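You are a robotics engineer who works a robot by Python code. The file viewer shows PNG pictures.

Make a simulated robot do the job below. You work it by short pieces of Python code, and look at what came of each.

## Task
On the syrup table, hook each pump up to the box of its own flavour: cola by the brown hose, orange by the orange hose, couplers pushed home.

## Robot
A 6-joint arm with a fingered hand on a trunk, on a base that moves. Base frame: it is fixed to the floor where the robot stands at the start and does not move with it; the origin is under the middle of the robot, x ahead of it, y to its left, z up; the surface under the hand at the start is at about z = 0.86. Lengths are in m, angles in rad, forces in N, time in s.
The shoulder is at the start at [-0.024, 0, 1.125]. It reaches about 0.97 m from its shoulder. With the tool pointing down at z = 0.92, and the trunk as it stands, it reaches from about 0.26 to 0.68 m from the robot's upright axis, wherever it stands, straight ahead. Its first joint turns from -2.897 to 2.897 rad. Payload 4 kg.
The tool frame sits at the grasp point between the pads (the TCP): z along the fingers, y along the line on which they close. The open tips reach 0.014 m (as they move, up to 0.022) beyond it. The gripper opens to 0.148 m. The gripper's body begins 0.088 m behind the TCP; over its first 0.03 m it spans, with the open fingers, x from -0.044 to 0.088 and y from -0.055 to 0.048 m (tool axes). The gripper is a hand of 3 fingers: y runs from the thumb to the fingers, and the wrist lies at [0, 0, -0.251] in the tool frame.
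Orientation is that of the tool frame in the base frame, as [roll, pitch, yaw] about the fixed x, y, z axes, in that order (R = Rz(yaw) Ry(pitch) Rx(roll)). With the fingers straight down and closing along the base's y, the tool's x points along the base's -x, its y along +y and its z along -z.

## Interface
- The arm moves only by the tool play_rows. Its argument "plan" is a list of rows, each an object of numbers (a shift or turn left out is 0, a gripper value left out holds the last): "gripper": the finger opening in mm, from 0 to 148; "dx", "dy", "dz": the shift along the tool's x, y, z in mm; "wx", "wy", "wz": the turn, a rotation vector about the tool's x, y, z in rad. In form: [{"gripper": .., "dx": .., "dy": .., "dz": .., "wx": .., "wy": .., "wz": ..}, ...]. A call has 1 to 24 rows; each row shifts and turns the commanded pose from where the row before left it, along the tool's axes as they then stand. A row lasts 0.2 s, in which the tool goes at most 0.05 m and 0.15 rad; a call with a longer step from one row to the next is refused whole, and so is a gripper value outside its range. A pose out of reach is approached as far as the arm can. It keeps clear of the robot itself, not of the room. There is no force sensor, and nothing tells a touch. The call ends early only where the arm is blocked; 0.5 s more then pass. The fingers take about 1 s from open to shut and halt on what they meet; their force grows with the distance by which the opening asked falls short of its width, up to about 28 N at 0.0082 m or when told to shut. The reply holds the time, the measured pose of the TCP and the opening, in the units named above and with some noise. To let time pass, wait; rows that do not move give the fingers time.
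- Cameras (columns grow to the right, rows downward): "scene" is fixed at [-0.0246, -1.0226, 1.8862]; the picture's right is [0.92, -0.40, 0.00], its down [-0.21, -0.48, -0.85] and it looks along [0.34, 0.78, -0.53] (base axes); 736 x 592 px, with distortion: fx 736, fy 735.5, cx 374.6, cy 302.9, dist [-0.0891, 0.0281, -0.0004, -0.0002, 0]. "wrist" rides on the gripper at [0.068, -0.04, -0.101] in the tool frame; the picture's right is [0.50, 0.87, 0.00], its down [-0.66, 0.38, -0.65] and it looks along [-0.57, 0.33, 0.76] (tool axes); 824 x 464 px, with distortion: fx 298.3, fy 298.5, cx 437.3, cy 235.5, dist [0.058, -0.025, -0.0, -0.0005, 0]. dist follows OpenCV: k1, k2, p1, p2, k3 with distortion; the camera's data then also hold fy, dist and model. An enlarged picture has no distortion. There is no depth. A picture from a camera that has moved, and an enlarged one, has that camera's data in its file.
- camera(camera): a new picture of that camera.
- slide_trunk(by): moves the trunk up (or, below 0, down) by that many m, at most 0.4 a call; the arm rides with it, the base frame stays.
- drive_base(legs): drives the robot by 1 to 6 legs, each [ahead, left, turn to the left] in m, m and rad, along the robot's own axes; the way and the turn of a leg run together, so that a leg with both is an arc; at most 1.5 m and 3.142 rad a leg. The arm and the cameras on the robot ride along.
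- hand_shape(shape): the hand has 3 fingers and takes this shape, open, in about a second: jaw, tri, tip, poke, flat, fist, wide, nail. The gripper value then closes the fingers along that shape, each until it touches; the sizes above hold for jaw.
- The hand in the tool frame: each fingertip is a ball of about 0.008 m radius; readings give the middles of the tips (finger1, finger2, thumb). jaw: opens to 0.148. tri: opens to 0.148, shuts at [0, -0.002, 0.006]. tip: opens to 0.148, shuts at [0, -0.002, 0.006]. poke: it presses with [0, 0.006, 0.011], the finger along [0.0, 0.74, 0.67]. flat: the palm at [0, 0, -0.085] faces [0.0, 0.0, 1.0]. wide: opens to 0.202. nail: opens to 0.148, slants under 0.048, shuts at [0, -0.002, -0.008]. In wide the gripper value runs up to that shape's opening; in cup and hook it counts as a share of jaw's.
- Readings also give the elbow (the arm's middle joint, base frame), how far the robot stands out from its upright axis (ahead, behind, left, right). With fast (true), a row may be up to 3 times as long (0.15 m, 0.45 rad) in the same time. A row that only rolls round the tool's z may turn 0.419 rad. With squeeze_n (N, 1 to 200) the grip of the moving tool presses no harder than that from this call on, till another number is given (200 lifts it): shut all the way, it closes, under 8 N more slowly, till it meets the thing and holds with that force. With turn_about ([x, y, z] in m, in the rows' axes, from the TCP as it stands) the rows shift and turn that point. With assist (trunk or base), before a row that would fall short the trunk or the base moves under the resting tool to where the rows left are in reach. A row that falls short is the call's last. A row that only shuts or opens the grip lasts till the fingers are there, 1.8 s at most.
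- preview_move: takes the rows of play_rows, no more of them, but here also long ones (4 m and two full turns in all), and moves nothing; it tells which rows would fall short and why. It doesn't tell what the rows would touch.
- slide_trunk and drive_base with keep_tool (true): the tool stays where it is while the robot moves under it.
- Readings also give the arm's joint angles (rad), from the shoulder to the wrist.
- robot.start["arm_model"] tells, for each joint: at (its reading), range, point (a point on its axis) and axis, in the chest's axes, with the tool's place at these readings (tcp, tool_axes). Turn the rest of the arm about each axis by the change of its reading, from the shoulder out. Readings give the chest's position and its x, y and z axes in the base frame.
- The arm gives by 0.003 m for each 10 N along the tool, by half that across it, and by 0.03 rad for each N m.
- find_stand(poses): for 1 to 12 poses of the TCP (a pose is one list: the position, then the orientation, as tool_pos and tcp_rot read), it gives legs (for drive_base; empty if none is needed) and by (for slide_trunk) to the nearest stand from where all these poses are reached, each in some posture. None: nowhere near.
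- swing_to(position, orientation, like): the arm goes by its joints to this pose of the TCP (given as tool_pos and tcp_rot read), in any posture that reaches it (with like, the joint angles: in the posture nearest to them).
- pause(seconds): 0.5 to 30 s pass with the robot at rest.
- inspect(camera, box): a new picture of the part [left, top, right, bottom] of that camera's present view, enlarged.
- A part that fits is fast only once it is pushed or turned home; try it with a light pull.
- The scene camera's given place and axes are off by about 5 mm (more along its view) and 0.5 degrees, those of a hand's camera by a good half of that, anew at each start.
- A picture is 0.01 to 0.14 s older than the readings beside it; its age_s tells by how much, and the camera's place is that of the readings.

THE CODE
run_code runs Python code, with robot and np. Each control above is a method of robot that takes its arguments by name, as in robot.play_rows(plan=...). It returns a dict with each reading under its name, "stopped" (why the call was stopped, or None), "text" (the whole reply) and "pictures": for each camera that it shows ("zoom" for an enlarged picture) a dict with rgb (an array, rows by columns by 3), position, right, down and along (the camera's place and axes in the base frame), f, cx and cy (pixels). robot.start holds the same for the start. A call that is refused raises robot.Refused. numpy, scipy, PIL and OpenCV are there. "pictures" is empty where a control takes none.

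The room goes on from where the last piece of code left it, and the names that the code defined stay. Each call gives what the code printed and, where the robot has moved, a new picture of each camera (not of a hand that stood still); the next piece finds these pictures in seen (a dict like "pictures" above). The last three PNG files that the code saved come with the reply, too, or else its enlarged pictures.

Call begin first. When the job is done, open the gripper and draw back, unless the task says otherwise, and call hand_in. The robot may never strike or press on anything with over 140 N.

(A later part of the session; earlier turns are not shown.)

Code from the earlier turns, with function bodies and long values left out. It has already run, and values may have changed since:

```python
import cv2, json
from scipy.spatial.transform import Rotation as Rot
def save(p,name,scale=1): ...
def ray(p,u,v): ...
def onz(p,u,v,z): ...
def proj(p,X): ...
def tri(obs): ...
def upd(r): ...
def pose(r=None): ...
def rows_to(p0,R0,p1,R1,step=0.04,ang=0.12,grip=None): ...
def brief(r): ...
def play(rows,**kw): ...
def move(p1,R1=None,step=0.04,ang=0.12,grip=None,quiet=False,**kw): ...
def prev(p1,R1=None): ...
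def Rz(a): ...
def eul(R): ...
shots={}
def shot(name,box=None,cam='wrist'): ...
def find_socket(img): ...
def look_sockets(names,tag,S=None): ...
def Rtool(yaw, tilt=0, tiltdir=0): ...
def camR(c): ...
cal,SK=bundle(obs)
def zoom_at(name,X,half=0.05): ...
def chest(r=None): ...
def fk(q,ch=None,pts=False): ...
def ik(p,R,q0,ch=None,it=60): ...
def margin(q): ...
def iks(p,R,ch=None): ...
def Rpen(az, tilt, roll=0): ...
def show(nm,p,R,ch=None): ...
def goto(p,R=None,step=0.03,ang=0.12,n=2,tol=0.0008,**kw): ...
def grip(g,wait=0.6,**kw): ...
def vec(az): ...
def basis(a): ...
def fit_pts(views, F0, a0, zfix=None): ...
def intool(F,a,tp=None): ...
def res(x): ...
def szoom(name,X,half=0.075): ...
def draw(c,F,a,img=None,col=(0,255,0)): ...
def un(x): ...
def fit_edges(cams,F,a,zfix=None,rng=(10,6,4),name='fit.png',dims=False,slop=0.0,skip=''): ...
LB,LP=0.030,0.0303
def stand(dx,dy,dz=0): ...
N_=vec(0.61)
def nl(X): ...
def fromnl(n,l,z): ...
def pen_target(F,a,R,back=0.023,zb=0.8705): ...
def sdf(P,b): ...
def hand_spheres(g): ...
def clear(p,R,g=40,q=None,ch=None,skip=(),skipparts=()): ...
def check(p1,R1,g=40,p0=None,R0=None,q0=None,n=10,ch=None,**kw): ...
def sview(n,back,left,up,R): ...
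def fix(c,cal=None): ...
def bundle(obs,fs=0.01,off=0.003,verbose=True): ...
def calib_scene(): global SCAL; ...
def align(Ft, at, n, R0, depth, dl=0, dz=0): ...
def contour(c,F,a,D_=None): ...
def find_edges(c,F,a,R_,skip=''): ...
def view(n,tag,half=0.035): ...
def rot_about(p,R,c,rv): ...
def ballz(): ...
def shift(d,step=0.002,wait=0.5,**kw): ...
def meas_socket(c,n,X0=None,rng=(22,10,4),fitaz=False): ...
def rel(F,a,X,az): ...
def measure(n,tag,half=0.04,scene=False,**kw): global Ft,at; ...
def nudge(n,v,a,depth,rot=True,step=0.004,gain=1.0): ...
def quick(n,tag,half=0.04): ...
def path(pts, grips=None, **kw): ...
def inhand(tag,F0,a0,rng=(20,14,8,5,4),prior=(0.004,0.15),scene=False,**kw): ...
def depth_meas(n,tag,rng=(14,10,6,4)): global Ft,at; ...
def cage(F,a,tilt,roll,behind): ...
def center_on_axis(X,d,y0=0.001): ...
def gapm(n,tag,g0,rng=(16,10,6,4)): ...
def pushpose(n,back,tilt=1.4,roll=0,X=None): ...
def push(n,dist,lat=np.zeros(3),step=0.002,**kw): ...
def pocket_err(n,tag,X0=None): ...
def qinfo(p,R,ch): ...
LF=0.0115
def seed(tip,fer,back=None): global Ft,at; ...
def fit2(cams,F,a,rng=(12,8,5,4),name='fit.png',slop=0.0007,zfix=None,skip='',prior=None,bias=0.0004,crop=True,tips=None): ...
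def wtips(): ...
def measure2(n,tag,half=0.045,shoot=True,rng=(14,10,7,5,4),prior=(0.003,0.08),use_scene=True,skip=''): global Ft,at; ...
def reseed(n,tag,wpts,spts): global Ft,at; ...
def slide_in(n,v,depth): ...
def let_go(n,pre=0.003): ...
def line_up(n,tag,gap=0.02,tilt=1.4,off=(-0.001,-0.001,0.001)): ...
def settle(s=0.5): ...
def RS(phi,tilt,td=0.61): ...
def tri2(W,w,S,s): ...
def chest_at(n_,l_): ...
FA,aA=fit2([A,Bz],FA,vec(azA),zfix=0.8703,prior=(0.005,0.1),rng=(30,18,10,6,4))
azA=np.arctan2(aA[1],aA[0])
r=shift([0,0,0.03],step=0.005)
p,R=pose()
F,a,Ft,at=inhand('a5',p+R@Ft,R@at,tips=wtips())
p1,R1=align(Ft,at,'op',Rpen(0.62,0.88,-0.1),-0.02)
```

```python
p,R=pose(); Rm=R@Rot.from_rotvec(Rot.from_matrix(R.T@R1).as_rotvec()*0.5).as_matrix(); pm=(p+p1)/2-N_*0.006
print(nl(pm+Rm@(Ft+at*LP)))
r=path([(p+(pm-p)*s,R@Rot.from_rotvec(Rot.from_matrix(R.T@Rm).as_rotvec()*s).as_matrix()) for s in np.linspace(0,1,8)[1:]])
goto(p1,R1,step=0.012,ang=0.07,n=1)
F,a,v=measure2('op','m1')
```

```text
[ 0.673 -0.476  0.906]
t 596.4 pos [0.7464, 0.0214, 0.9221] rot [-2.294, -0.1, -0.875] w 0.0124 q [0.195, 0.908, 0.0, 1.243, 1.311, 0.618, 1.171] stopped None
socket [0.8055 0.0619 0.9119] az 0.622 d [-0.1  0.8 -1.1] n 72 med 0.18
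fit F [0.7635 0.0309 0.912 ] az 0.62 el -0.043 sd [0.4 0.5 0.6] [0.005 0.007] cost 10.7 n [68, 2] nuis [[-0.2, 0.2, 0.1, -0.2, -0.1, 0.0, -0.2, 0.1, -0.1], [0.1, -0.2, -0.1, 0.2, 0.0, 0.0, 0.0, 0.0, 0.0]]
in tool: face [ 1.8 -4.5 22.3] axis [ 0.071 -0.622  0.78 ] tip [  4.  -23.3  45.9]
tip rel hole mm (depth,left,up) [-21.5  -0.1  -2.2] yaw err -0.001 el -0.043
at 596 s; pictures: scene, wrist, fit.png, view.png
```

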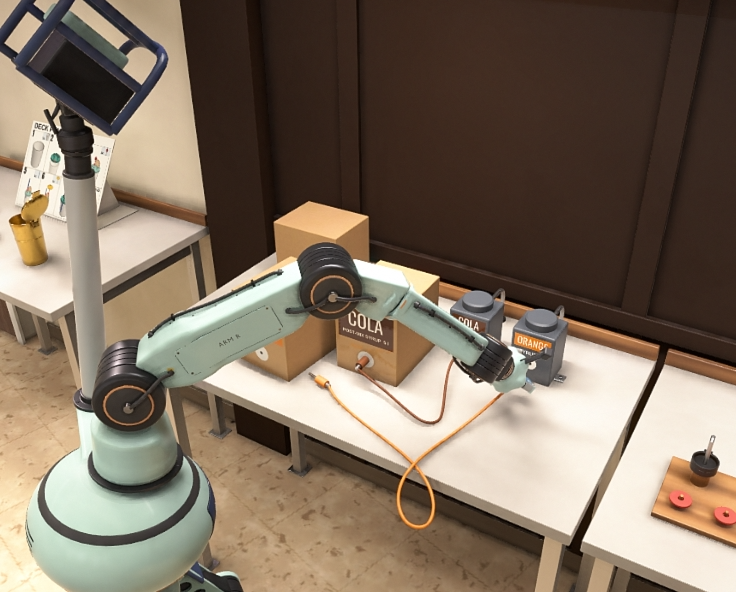

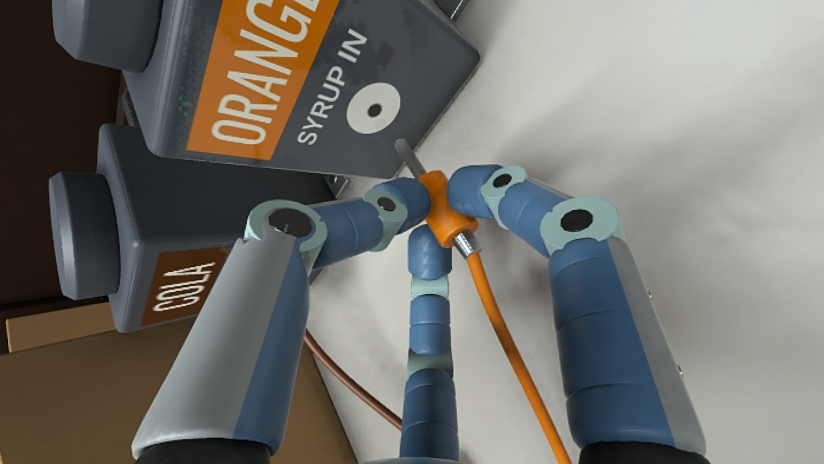

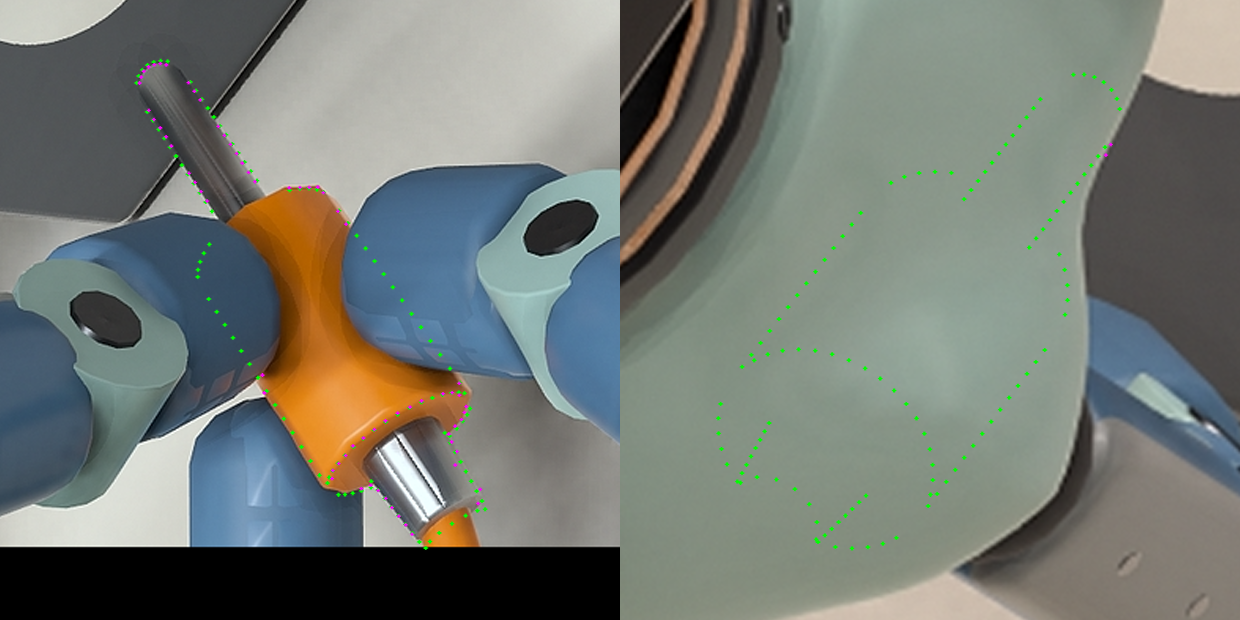

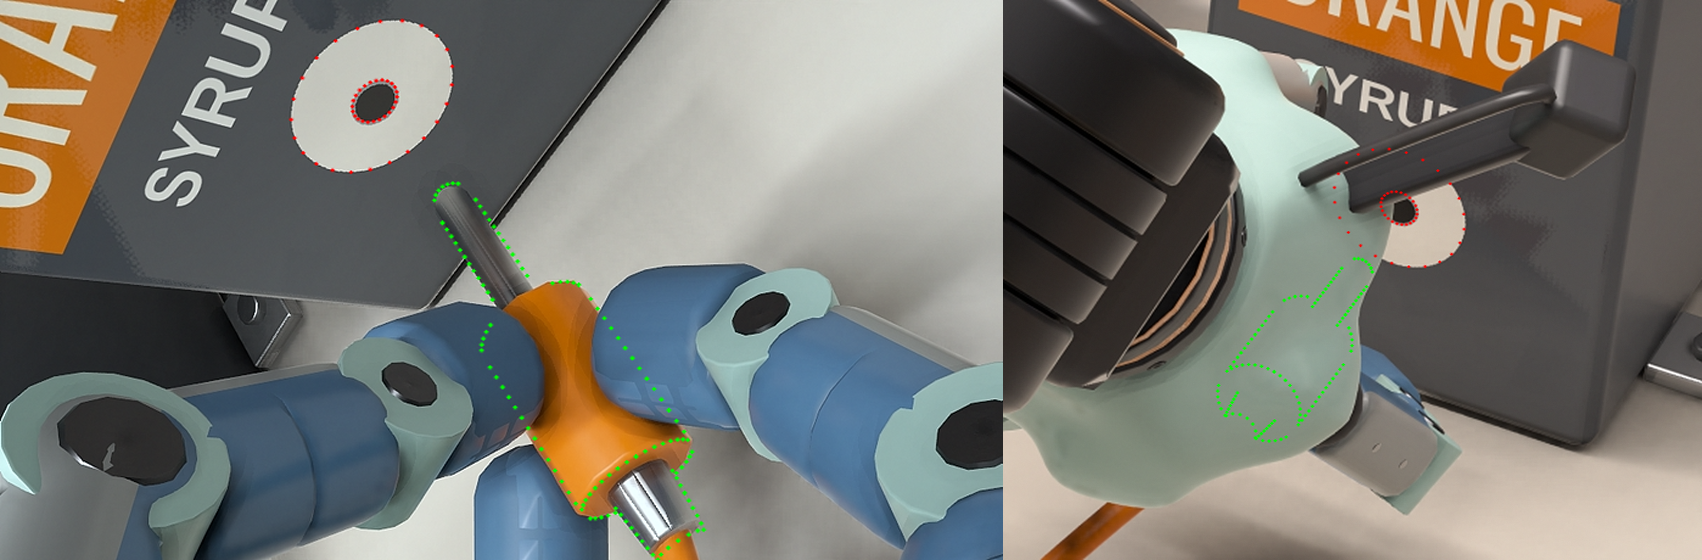

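```python
nudge('op',v,a,-0.005)
F,a,v=measure2('op','m2',use_scene=False,half=0.04,rng=(8,6,5,4))
```

```text
t 598.2 pos [0.7588, 0.0306, 0.9216] rot [-2.246, -0.111, -0.878] w 0.0124 q [0.185, 0.937, 0.0, 1.208, 1.389, 0.62, 1.11] stopped None
[[0.0148, 0.0076, 0.0062], [-0.0134, 0.0059, 0.0057], [0.0001, -0.0098, 0.005]]
socket [0.8083 0.0599 0.9123] az 0.62 d [ 2.8 -1.2 -0.6] n 67 med 0.14
fit F [0.7735 0.0412 0.9122] az 0.588 el 0.019 sd [1.3 1.3 0.8] [0.029 0.047] cost 3.5 n [9] nuis [[-0.0, -0.0, 0.0, 0.0, 0.0, 0.3, -0.0, 0.0, 0.0]]
in tool: face [ 2.8 -4.  21.6] axis [ 0.106 -0.627  0.772] tip [  6. -23.  45.]
tip rel hole mm (depth,left,up) [-7.4  1.5 -0.1] yaw err -0.032 el 0.019
at 598 s; pictures: scene, wrist, fit.png, view.png
```

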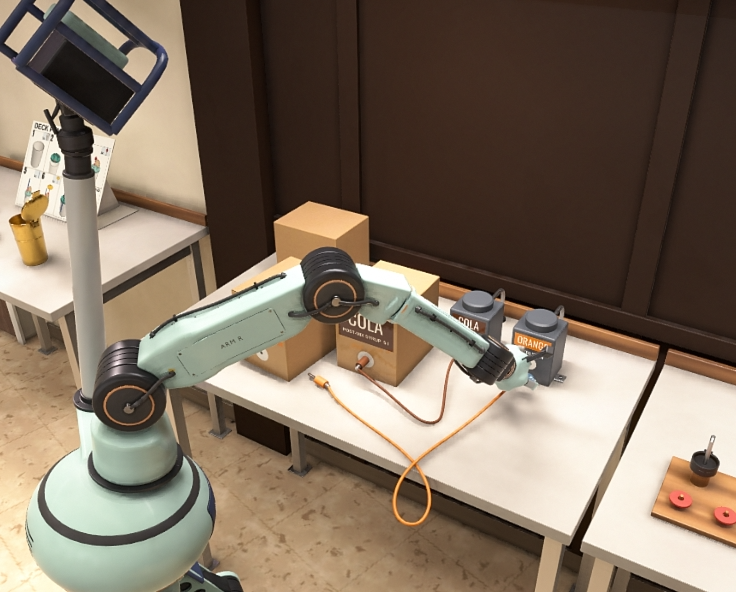

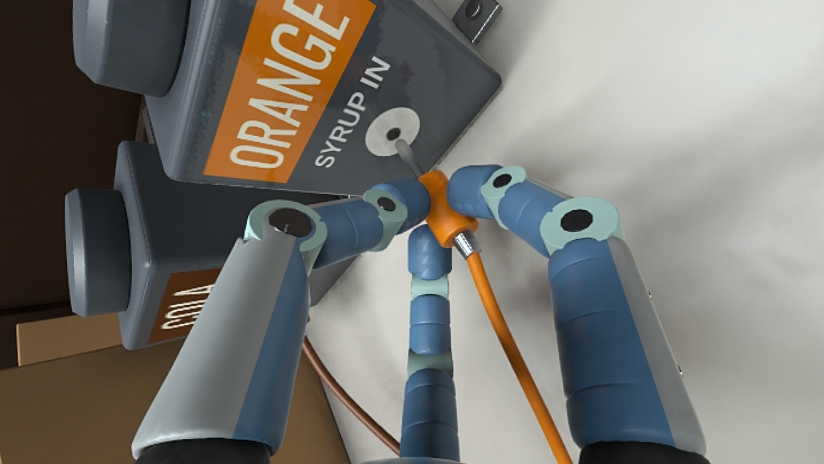

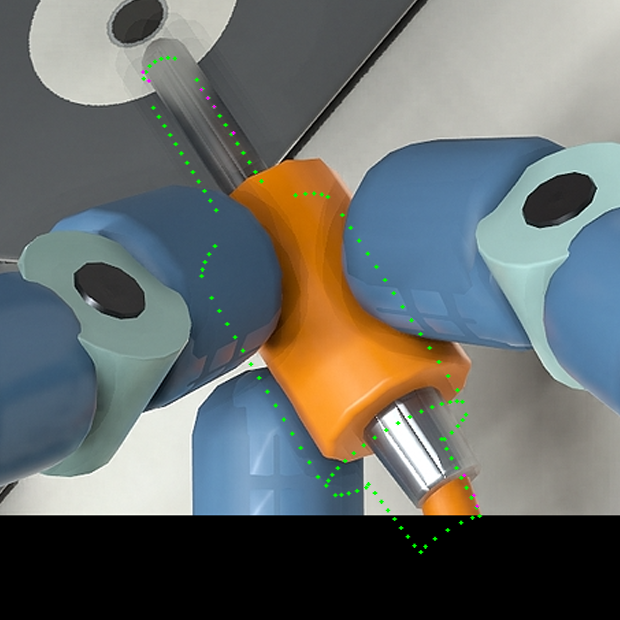

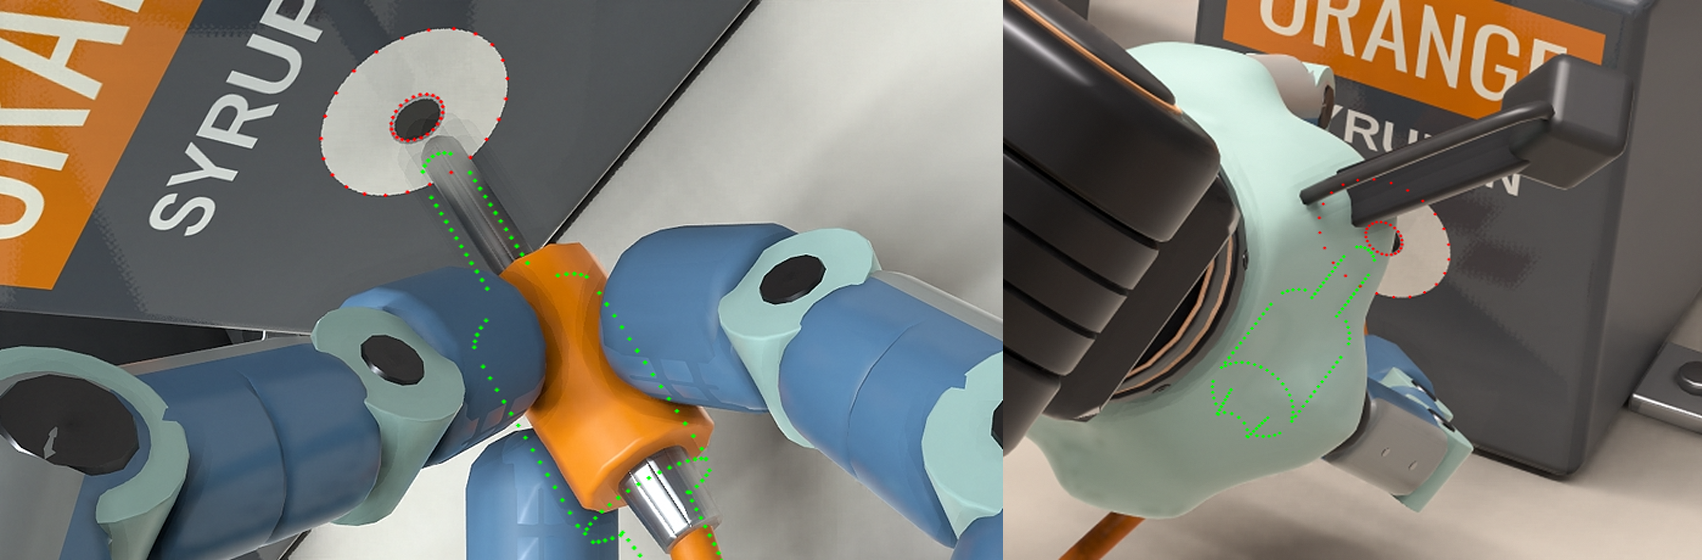

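```python
def cam_rel(tagA,Fw,aw):
    c=fix(shots[tagA]); M=np.stack([c['right'],c['down'],c['along']]); return M@(Fw-c['position']),M@aw
def from_cam(c,Fc,ac):
    M=np.stack([c['right'],c['down'],c['along']]); return c['position']+M.T@Fc,M.T@ac
def tips_cam(c,tag_ref='a5'):
    # fingertips placed by the camera's own pose (free of reading noise between camera and tool)
    Mt=np.array([[0.50,0.87,0.0],[-0.66,0.38,-0.65],[-0.57,0.33,0.76]])
    return None
c1=fix(shots['m1']); X1,_=meas_socket(c1,'op'); d1=SK['op'][:3]-X1
Fc,ac=cam_rel('m1',np.array([0.7635,0.0309,0.912])-d1,np.array([np.cos(0.62)*np.cos(.043),np.sin(0.62)*np.cos(.043),-np.sin(.043)]))
A=fix(shots['m2']); X,az=meas_socket(A,'op'); F0,a0=from_cam(A,Fc,ac); rel(F0,a0,X,az)
F,a=fit2([A],F0,a0,prior=(0.001,0.05),rng=(12,8,5,4),slop=0.0002); v=rel(F,a,X,az)
p,R=pose(); print('cam in tool',np.round(R.T@(A['position']-p)*1000,1), 'm1', np.round(shots['m1']['tool'][1].T@(c1['position']-shots['m1']['tool'][0])*1000,1))
print(np.round(Fc*1000,1),np.round(cam_rel('m2',F,a)[0]*1000,1))
```

```text
socket [0.8055 0.0619 0.9119] az 0.622 d [-0.1  0.8 -1.1] n 72 med 0.18
socket [0.8083 0.0599 0.9123] az 0.62 d [ 2.8 -1.2 -0.6] n 67 med 0.14
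tip rel hole mm (depth,left,up) [-4.9 -0.2 -0.1] yaw err -0.001 el 0.005
fit F [0.78   0.0396 0.9124] az 0.609 el 0.024 sd [0.3 0.5 0.6] [0.005 0.008] cost 15.2 n [72] nuis [[0.0, 0.0, 0.0, -0.2, -0.0, -0.0, 0.1, -0.0, 0.0]]
tip rel hole mm (depth,left,up) [-4.6 -0.4  0.8] yaw err -0.011 el 0.024
cam in tool [ 72.6 -39.5 -99.5] m1 [  69.   -38.5 -100.5]
[ -4.4 -23.7 142. ] [ -4.8 -23.9 141.9]
at 598 s; pictures: fit.png
```

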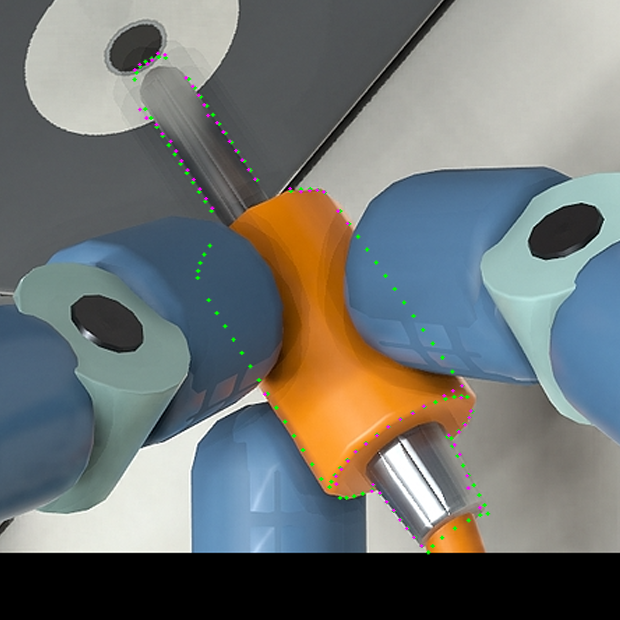

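```python
def show(c,F,a,X=None,n=None,name='view.png',half=0.028,ctr=None):
    C=proj(c,[F+a*0.018 if ctr is None else ctr])[0]; h=half*c['f']/((F-c['position'])@c['along']); k=800/(2*h)
    Mx=np.array([[k,0,400-k*C[0]],[0,k,400-k*C[1]]]); raw=cv2.warpAffine(c['rgb'],Mx,(800,800),flags=cv2.INTER_CUBIC); im=raw.copy()
    pts=[(q,(0,255,0)) for q in proj(c,[t[0] for t in contour(c,F,a) if t[2]!='x'])]
    if X is not None:
        l=vec(SK[n][3]+np.pi/2); t=np.linspace(0,2*np.pi,24,endpoint=False)
        pts+=[(q,(255,0,0)) for q in proj(c,X+0.0042*(np.cos(t)[:,None]*l+np.sin(t)[:,None]*np.array([0,0,1])))]
        pts+=[(q,(0,0,255)) for q in proj(c,[F+a*s for s in np.arange(0.024,0.04,0.002)])]
    for q,col in pts: cv2.circle(im,tuple(np.round((Mx@np.r_[q,1])*8).astype(int).tolist()),14,col,-1,cv2.LINE_AA,3)
    save(np.hstack([raw,im]),name)
show(A,F0,a0,X,'op')
```

```text
at 598 s; pictures: view.png
```

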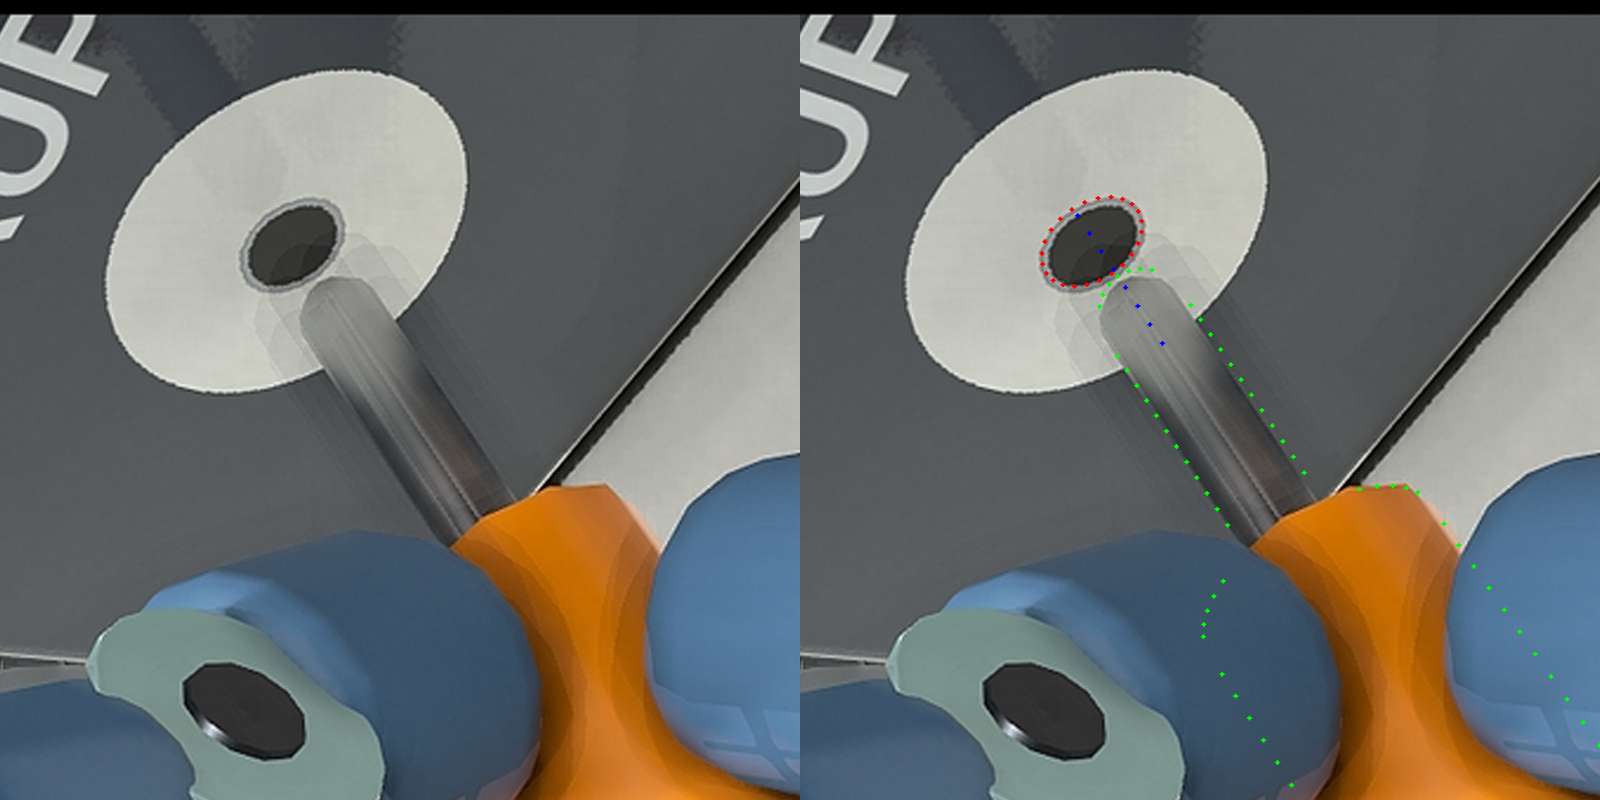

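```python
v=np.array([-0.0052,-0.0002,-0.0001])
slide_in('op',v,0.0125)
p,R=pose(); A=zoom_at('m3',SK['op'][:3]-vec(0.62)*0.02,0.04); X,az=meas_socket(A,'op'); F0,a0=from_cam(A,Fc,ac); rel(F0,a0,X,az)
show(A,F0,a0,X,'op',half=0.035,ctr=F0)
```

```text
t 600.9 pos [0.7723, 0.0388, 0.9233] rot [-2.249, -0.109, -0.878] w 0.0136 q [0.166, 0.969, 0.0, 1.136, 1.332, 0.613, 1.192] stopped None
[[0.0148, 0.0076, 0.0062], [-0.0148, 0.0063, 0.0061], [0.0008, -0.0082, 0.0027]]
socket [0.8072 0.0613 0.914 ] az 0.621 d [1.7 0.2 1.1] n 67 med 0.16
tip rel hole mm (depth,left,up) [11.4 -0.8  1.3] yaw err -0.001 el 0.003
at 601 s; pictures: scene, wrist, view.png
```

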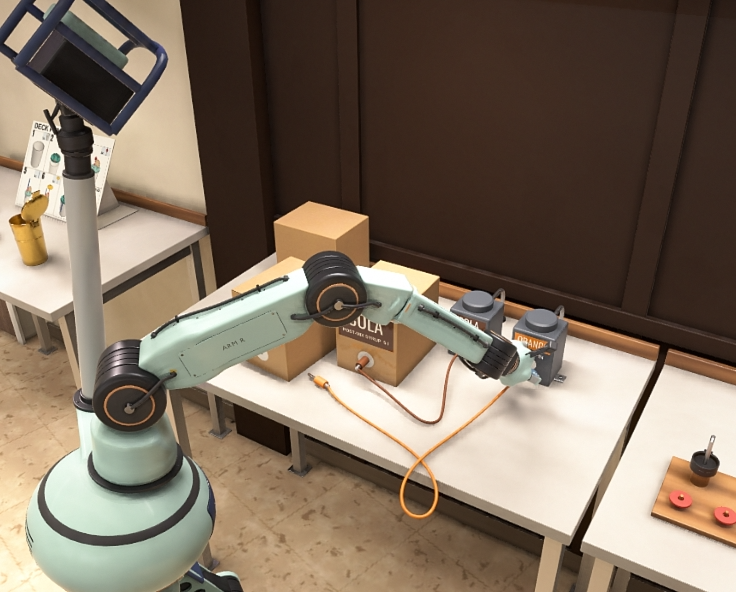

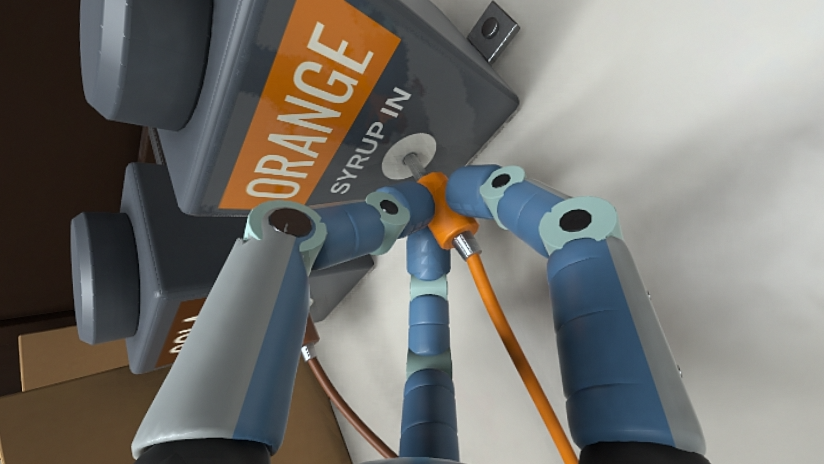

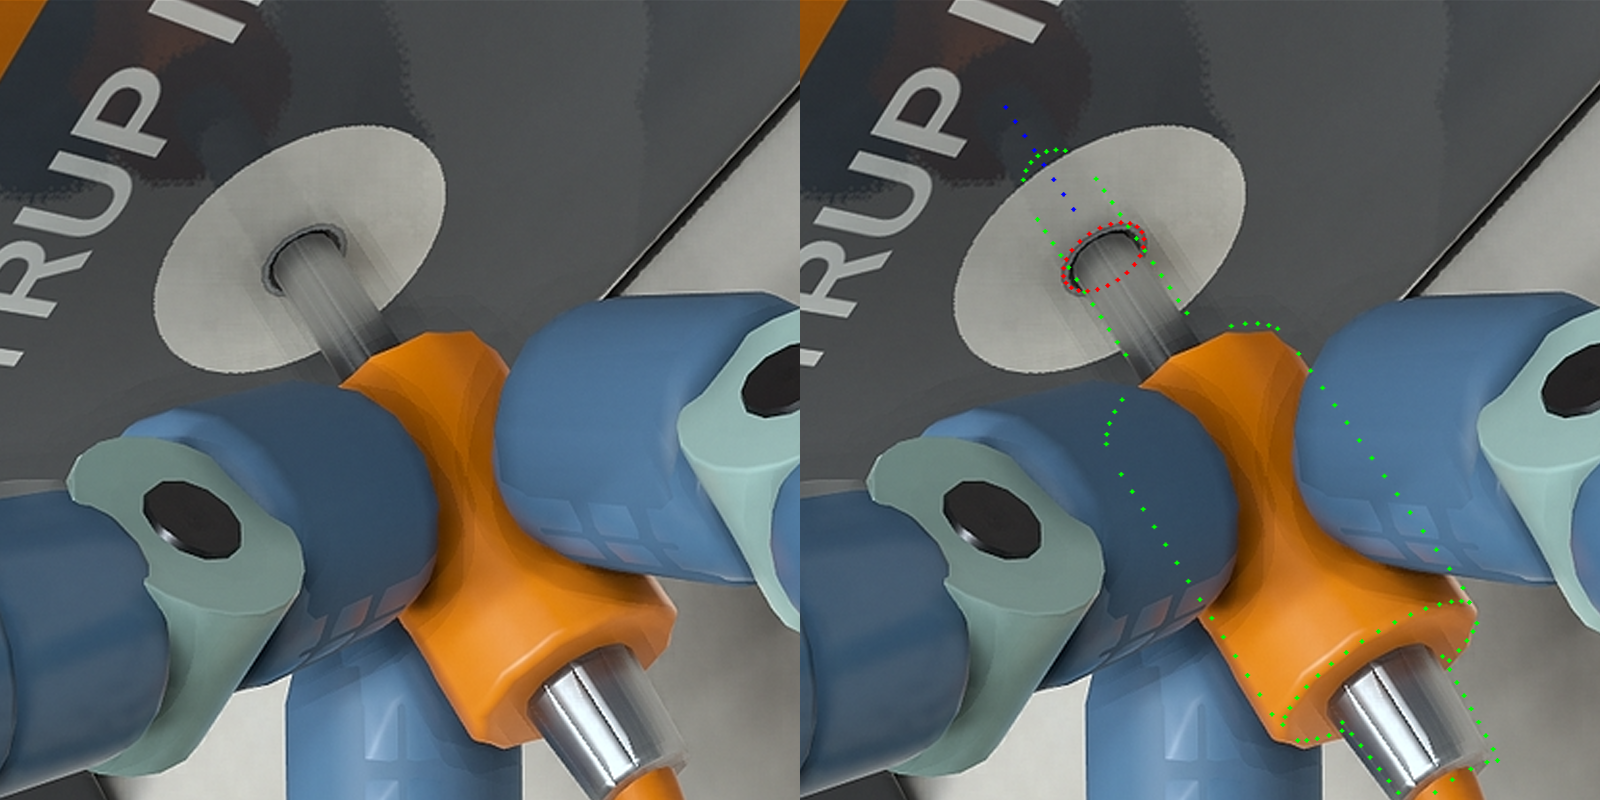

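```python
let_go('op')
A=zoom_at('m4',SK['op'][:3]-vec(0.62)*0.025,0.05); save(A,'a.png',1.5)
save(szoom('m4s',SK['op'][:3]-vec(0.62)*0.025,0.08),'b.png')
```

```text
at 605 s; pictures: scene, wrist, a.png, b.png
```

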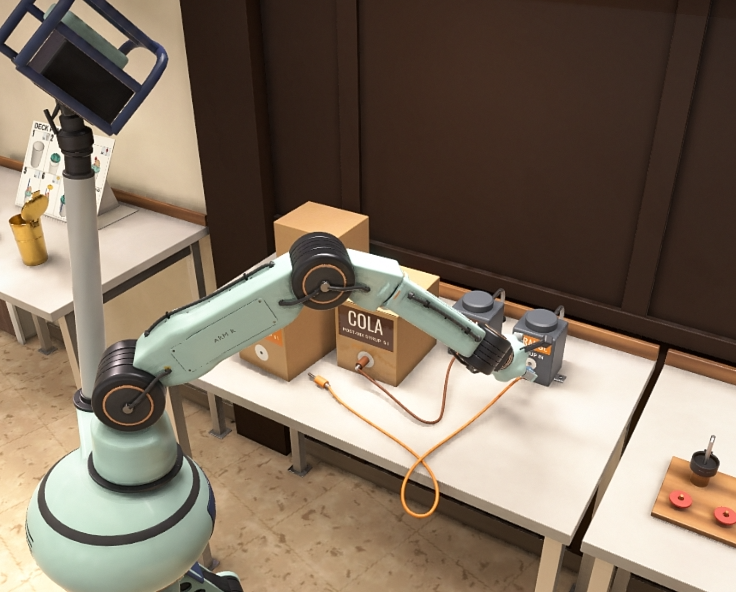

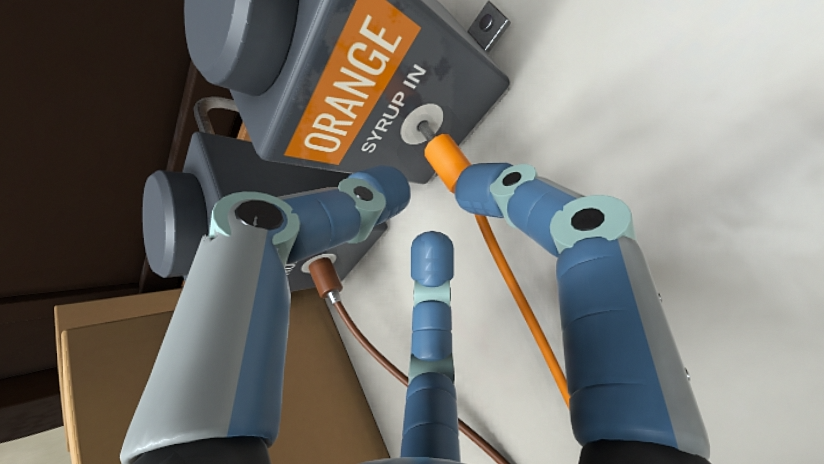

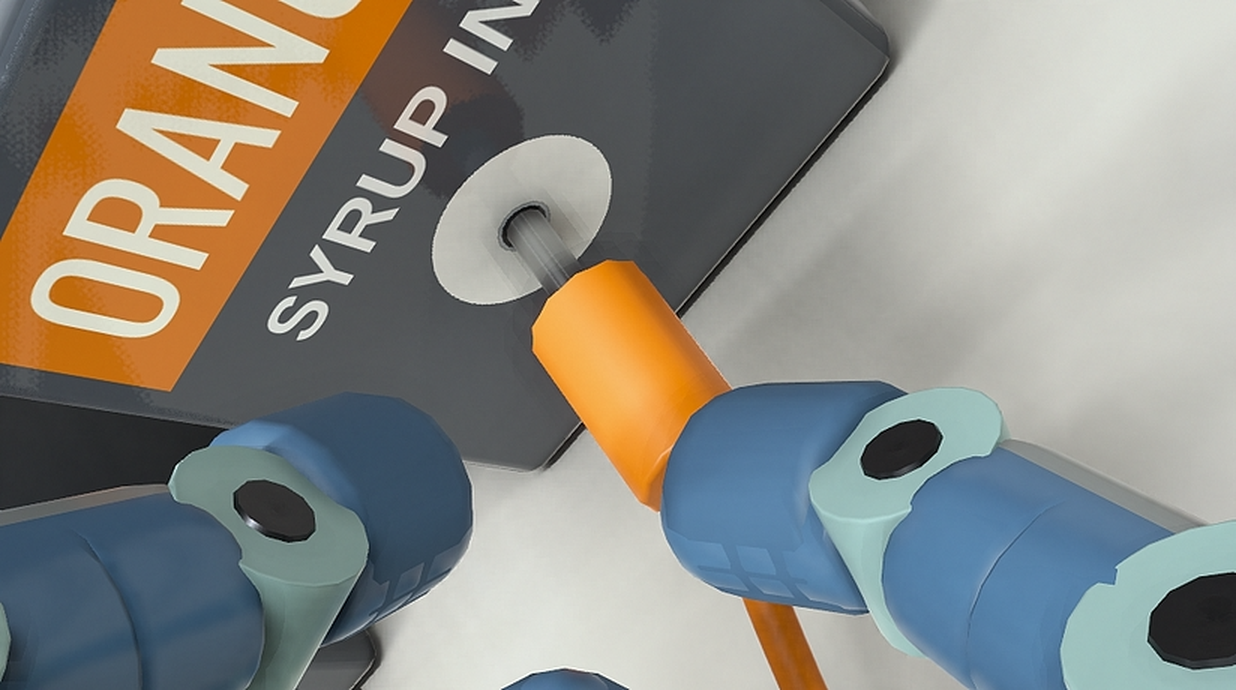

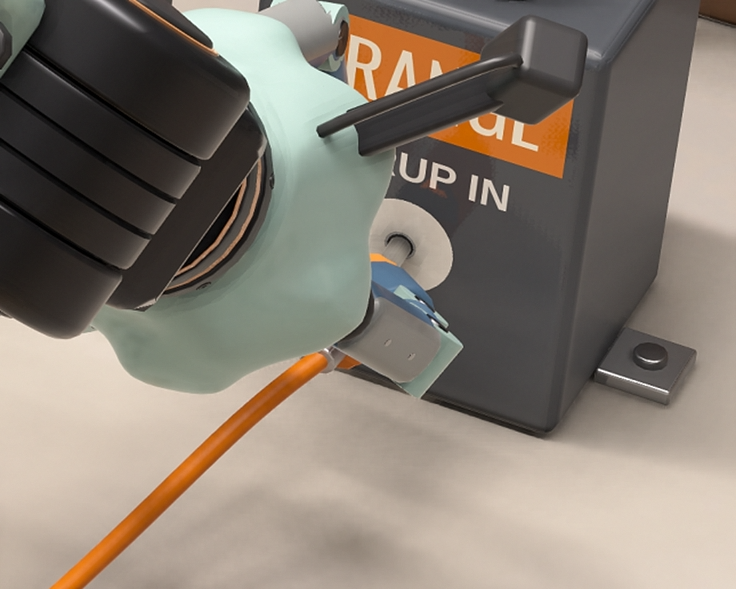

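```python
d=vec(SK['op'][3]); l=vec(SK['op'][3]+np.pi/2)
X,az=meas_socket(A,'op'); a0=d+[0,0,0.1]; a0/=np.linalg.norm(a0)
F,a=fit2([A],X-a0*0.0195,a0,skip='t',prior=(0.003,0.08),rng=(16,10,6,4))
fe=F-a*(LB+LF)-X; print('gap',1000*(X-F)@d,'ferrule end rel hole',np.round(np.array([fe@d,fe@l,fe[2]])*1000,1))
```

```text
socket [0.8055 0.0621 0.9139] az 0.622 d [-0.1  1.   1. ] n 67 med 0.07
fit F [0.791  0.0521 0.9129] az 0.596 el 0.099 sd [1.  1.4 1.7] [0.016 0.035] cost 4.7 n [50] nuis [[0.1, 0.1, 0.1, 0.0, 0.4, 0.0, -0.0, -0.0, -0.0]]
gap 17.608637230522415 ferrule end rel hole [-58.9   1.3  -5. ]
at 605 s; pictures: fit.png
```

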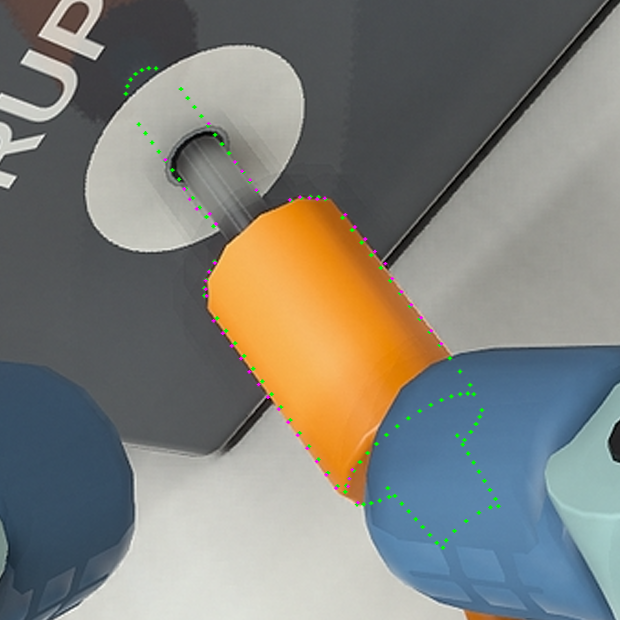

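```python
e=line_up('op','p1',gap=0.019,off=(0,0.0005,0.0))
save(szoom('p1s',SK['op'][:3]-vec(0.62)*0.04,0.08),'b.png')
```

```text
{'clear': (0.061, 'table', 'knuckle'), 'margin': 0.8, 'jump': 0.12, 'err': 0.0, 'q': array([0.28, 1.01, 0.  , 1.38, 2.06, 1.08, 0.57])} {'clear': (0.031, 'table', 'knuckle'), 'margin': 0.78, 'jump': 0.01, 'err': 0.0, 'q': array([0.28, 1.08, 0.  , 1.34, 2.08, 1.09, 0.54])} {'clear': (0.031, 'table', 'knuckle'), 'margin': 0.78, 'jump': 0.01, 'err': 0.0, 'q': array([0.23, 1.12, 0.  , 1.23, 2.08, 1.03, 0.59])}
grip 0 w 0.0 [[5.9, 2.4, 7.2], [-5.0, 3.3, 7.3], [0.2, -6.6, 6.0]]
t 609.3 pos [0.7421, 0.0132, 0.9455] rot [-1.746, 0.003, -0.949] w 0.0 q [0.276, 1.018, 0.0, 1.367, 2.056, 1.072, 0.581] stopped None
t 612.7 pos [0.7385, 0.0127, 0.9155] rot [-1.738, 0.006, -0.953] w 0.0 q [0.276, 1.079, 0.0, 1.344, 2.084, 1.094, 0.539] stopped None
socket [0.8045 0.0607 0.912 ] az 0.62 d [-1.  -0.4 -0.9] n 53 med 0.07
pocket to hole [70.7  1.1 -2. ]
at 613 s; pictures: scene, wrist, raw.png, b.png
```

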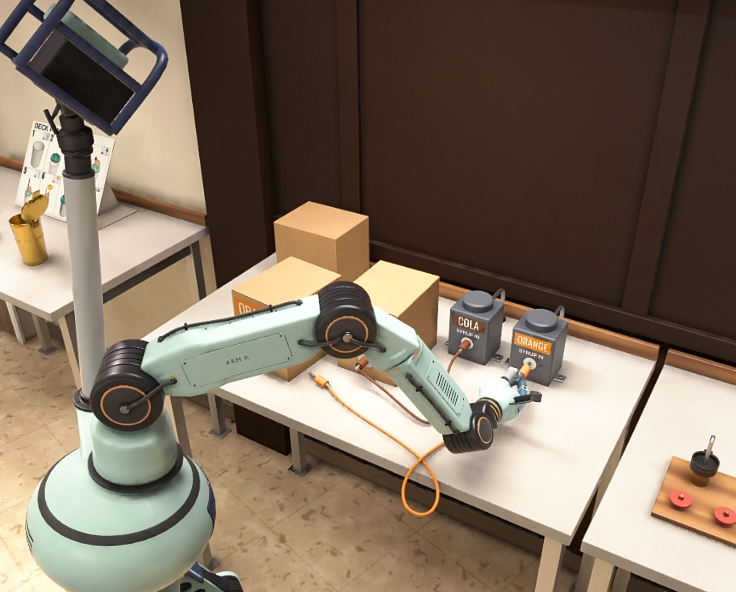

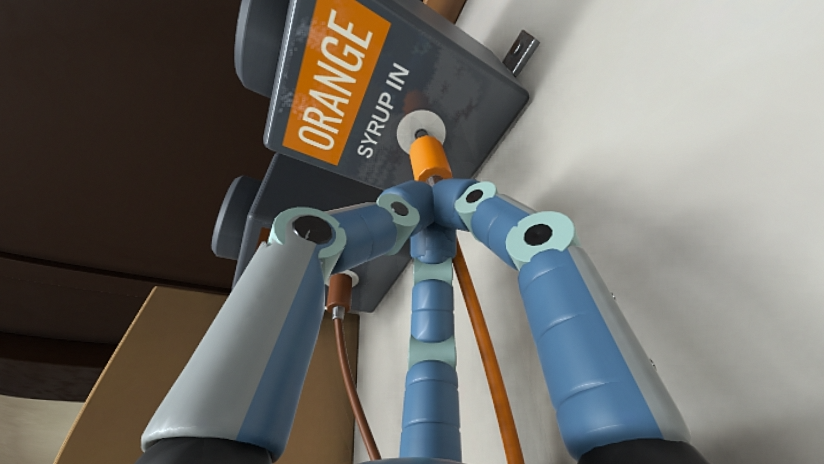

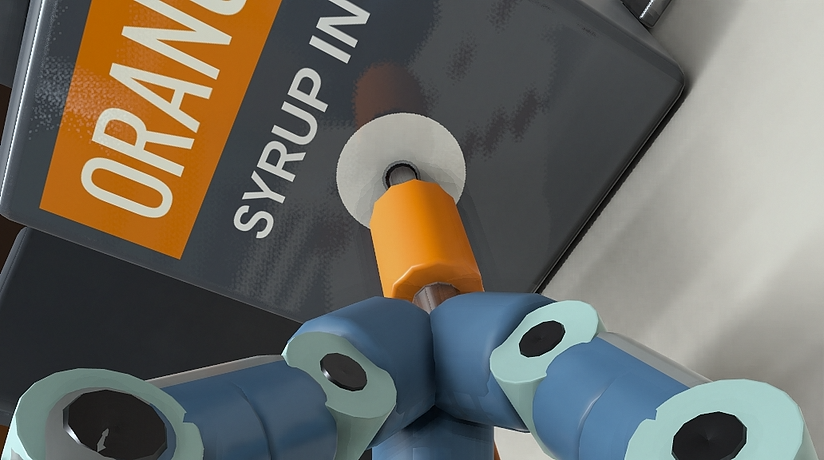

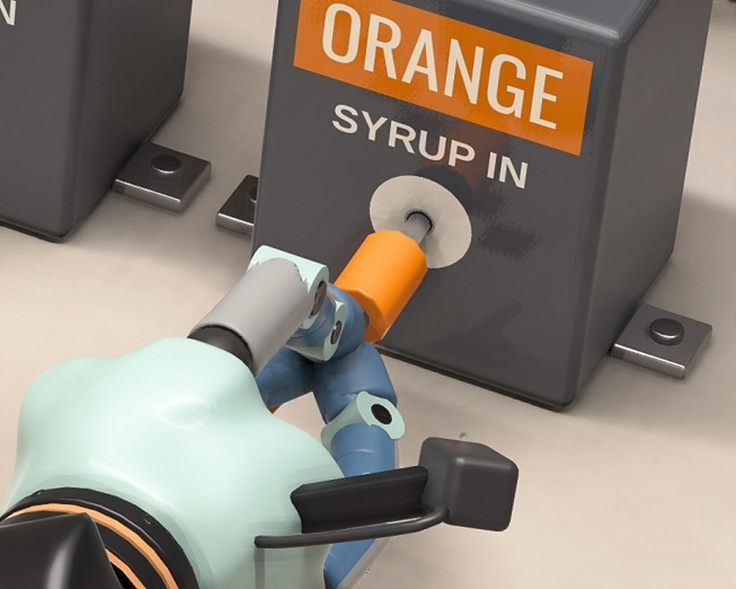

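```python
push('op',0.016,lat=e+[0,0,-0.0015])
g=gapm('op','p2',0.017); e=pocket_err('op','p2')
save(szoom('p2s',SK['op'][:3]-vec(0.62)*0.03,0.06),'b.png')
```

```text
t 615.3 pos [0.7471, 0.0179, 0.9125] rot [-1.739, 0.005, -0.955] w 0.0 q [0.262, 1.1, 0.0, 1.309, 2.089, 1.073, 0.552] stopped None
[[0.0059, 0.0024, 0.0072], [-0.005, 0.0033, 0.0073], [0.0002, -0.0066, 0.006]] advance 10.0 of 16.0
socket [0.8047 0.0602 0.913 ] az 0.62 d [-0.8 -0.9  0.1] n 53 med 0.07
fit F [0.7908 0.0482 0.9128] az 0.656 el 0.034 sd [1.5 2.2 1.1] [0.011 0.011] cost 8.5 n [47] nuis [[-0.0, -0.1, -0.0, -0.0, 0.5, -0.0, 0.0, -0.0, 0.1]]
gap free 18.3  on-axis 16.5
in tool: face [ 0.5 -9.2 52.4] axis [-0.041 -0.201  0.979] tip [ -0.7 -15.3  82. ]
socket [0.8047 0.0602 0.913 ] az 0.62 d [-0.8 -0.9  0.1] n 53 med 0.07
pocket to hole [60.6  1.3  2.1]
at 615 s; pictures: scene, wrist, fit.png, raw.png, b.png
```

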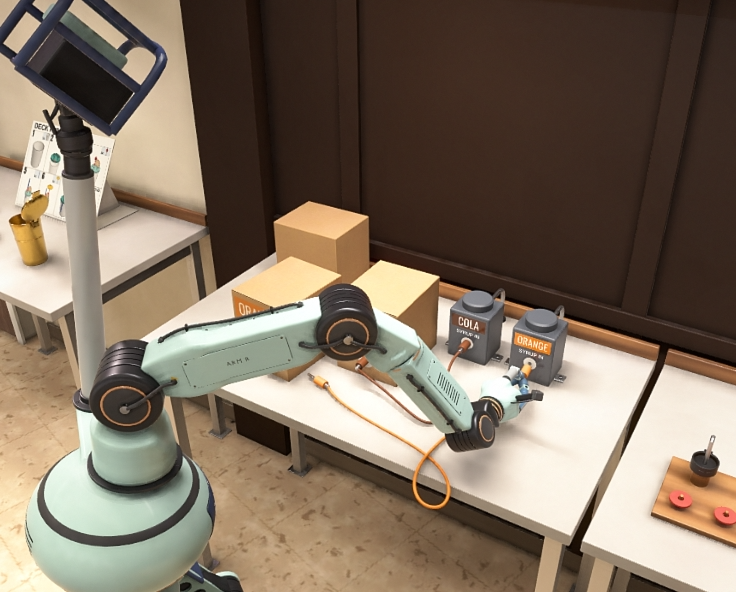

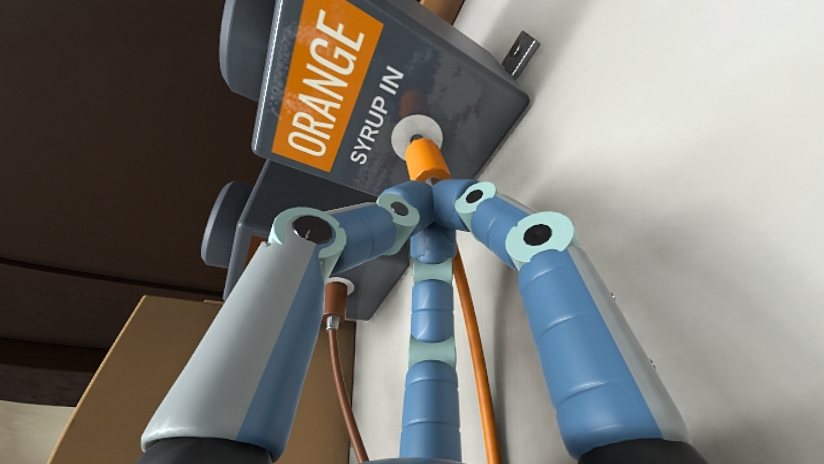

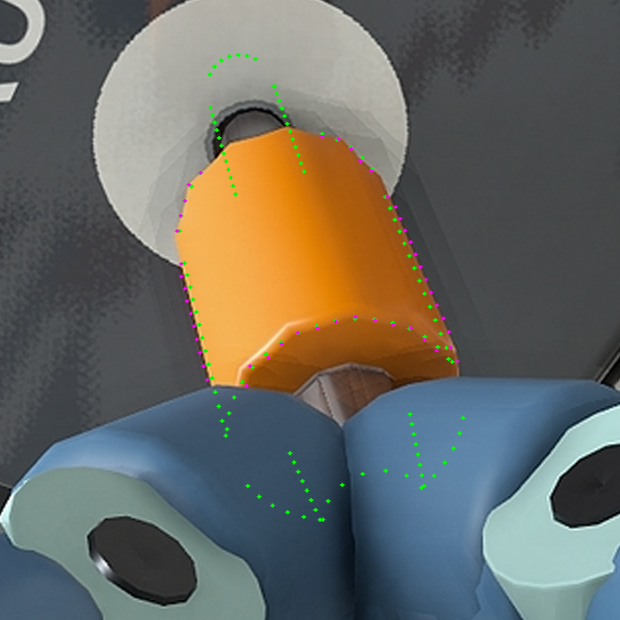

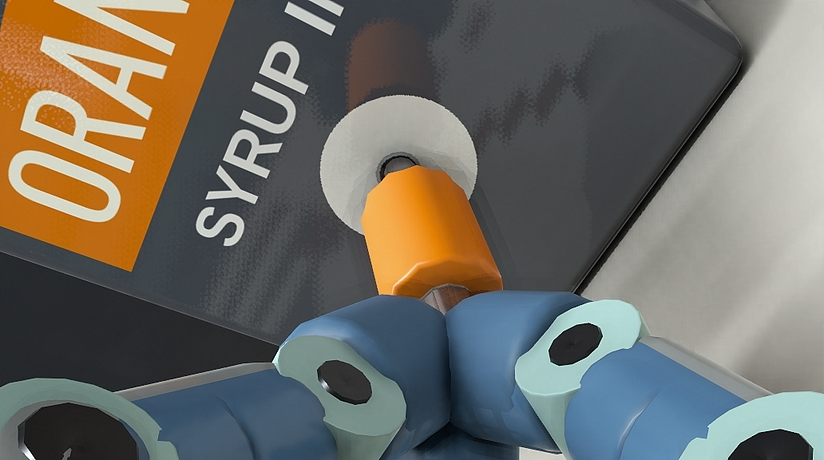

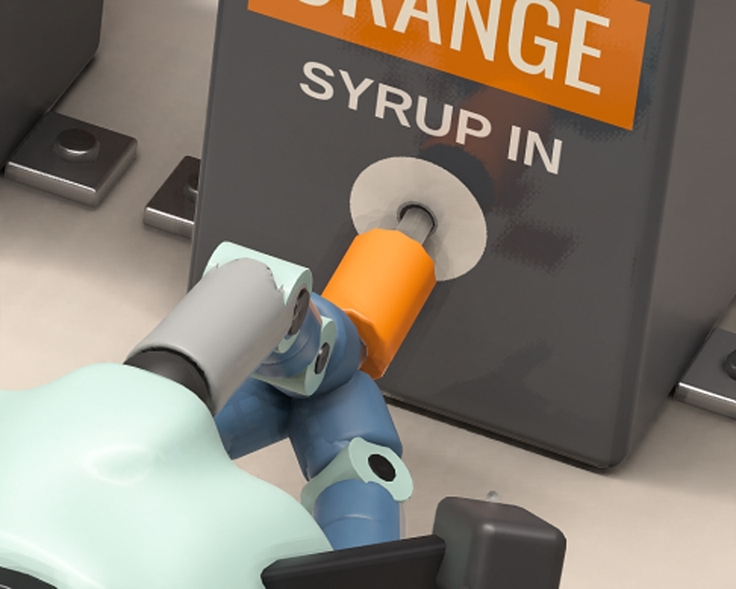

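```python
push('op',0.009,lat=e*0.5)
g=gapm('op','p3',0.009); e=pocket_err('op','p3')
save(szoom('p3s',SK['op'][:3]-vec(0.62)*0.025,0.06),'b.png')
```

```text
t 617.1 pos [0.7536, 0.0253, 0.9143] rot [-1.741, 0.005, -0.955] w 0.0 q [0.25, 1.105, 0.0, 1.286, 2.091, 1.058, 0.564] stopped None
[[0.0059, 0.0024, 0.0072], [-0.005, 0.0033, 0.0073], [0.0002, -0.0066, 0.006]] advance 9.6 of 9.0
socket [0.8051 0.061  0.9129] az 0.62 d [-0.5 -0.   0. ] n 53 med 0.07
fit F [0.7955 0.0526 0.9141] az 0.626 el 0.008 sd [1.5 2.3 1.1] [0.012 0.011] cost 5.7 n [41] nuis [[-0.1, -0.1, 0.0, -0.0, 0.3, -0.0, -0.0, 0.0, -0.1]]
gap free 12.7  on-axis 10.2
in tool: face [ 1.9 -8.3 49.3] axis [-0.01  -0.177  0.984] tip [  1.6 -13.7  79.1]
socket [0.8051 0.061  0.9129] az 0.62 d [-0.5 -0.   0. ] n 53 med 0.07
pocket to hole [51.8 -0.4  0.2]
at 617 s; pictures: scene, wrist, fit.png, raw.png, b.png
```

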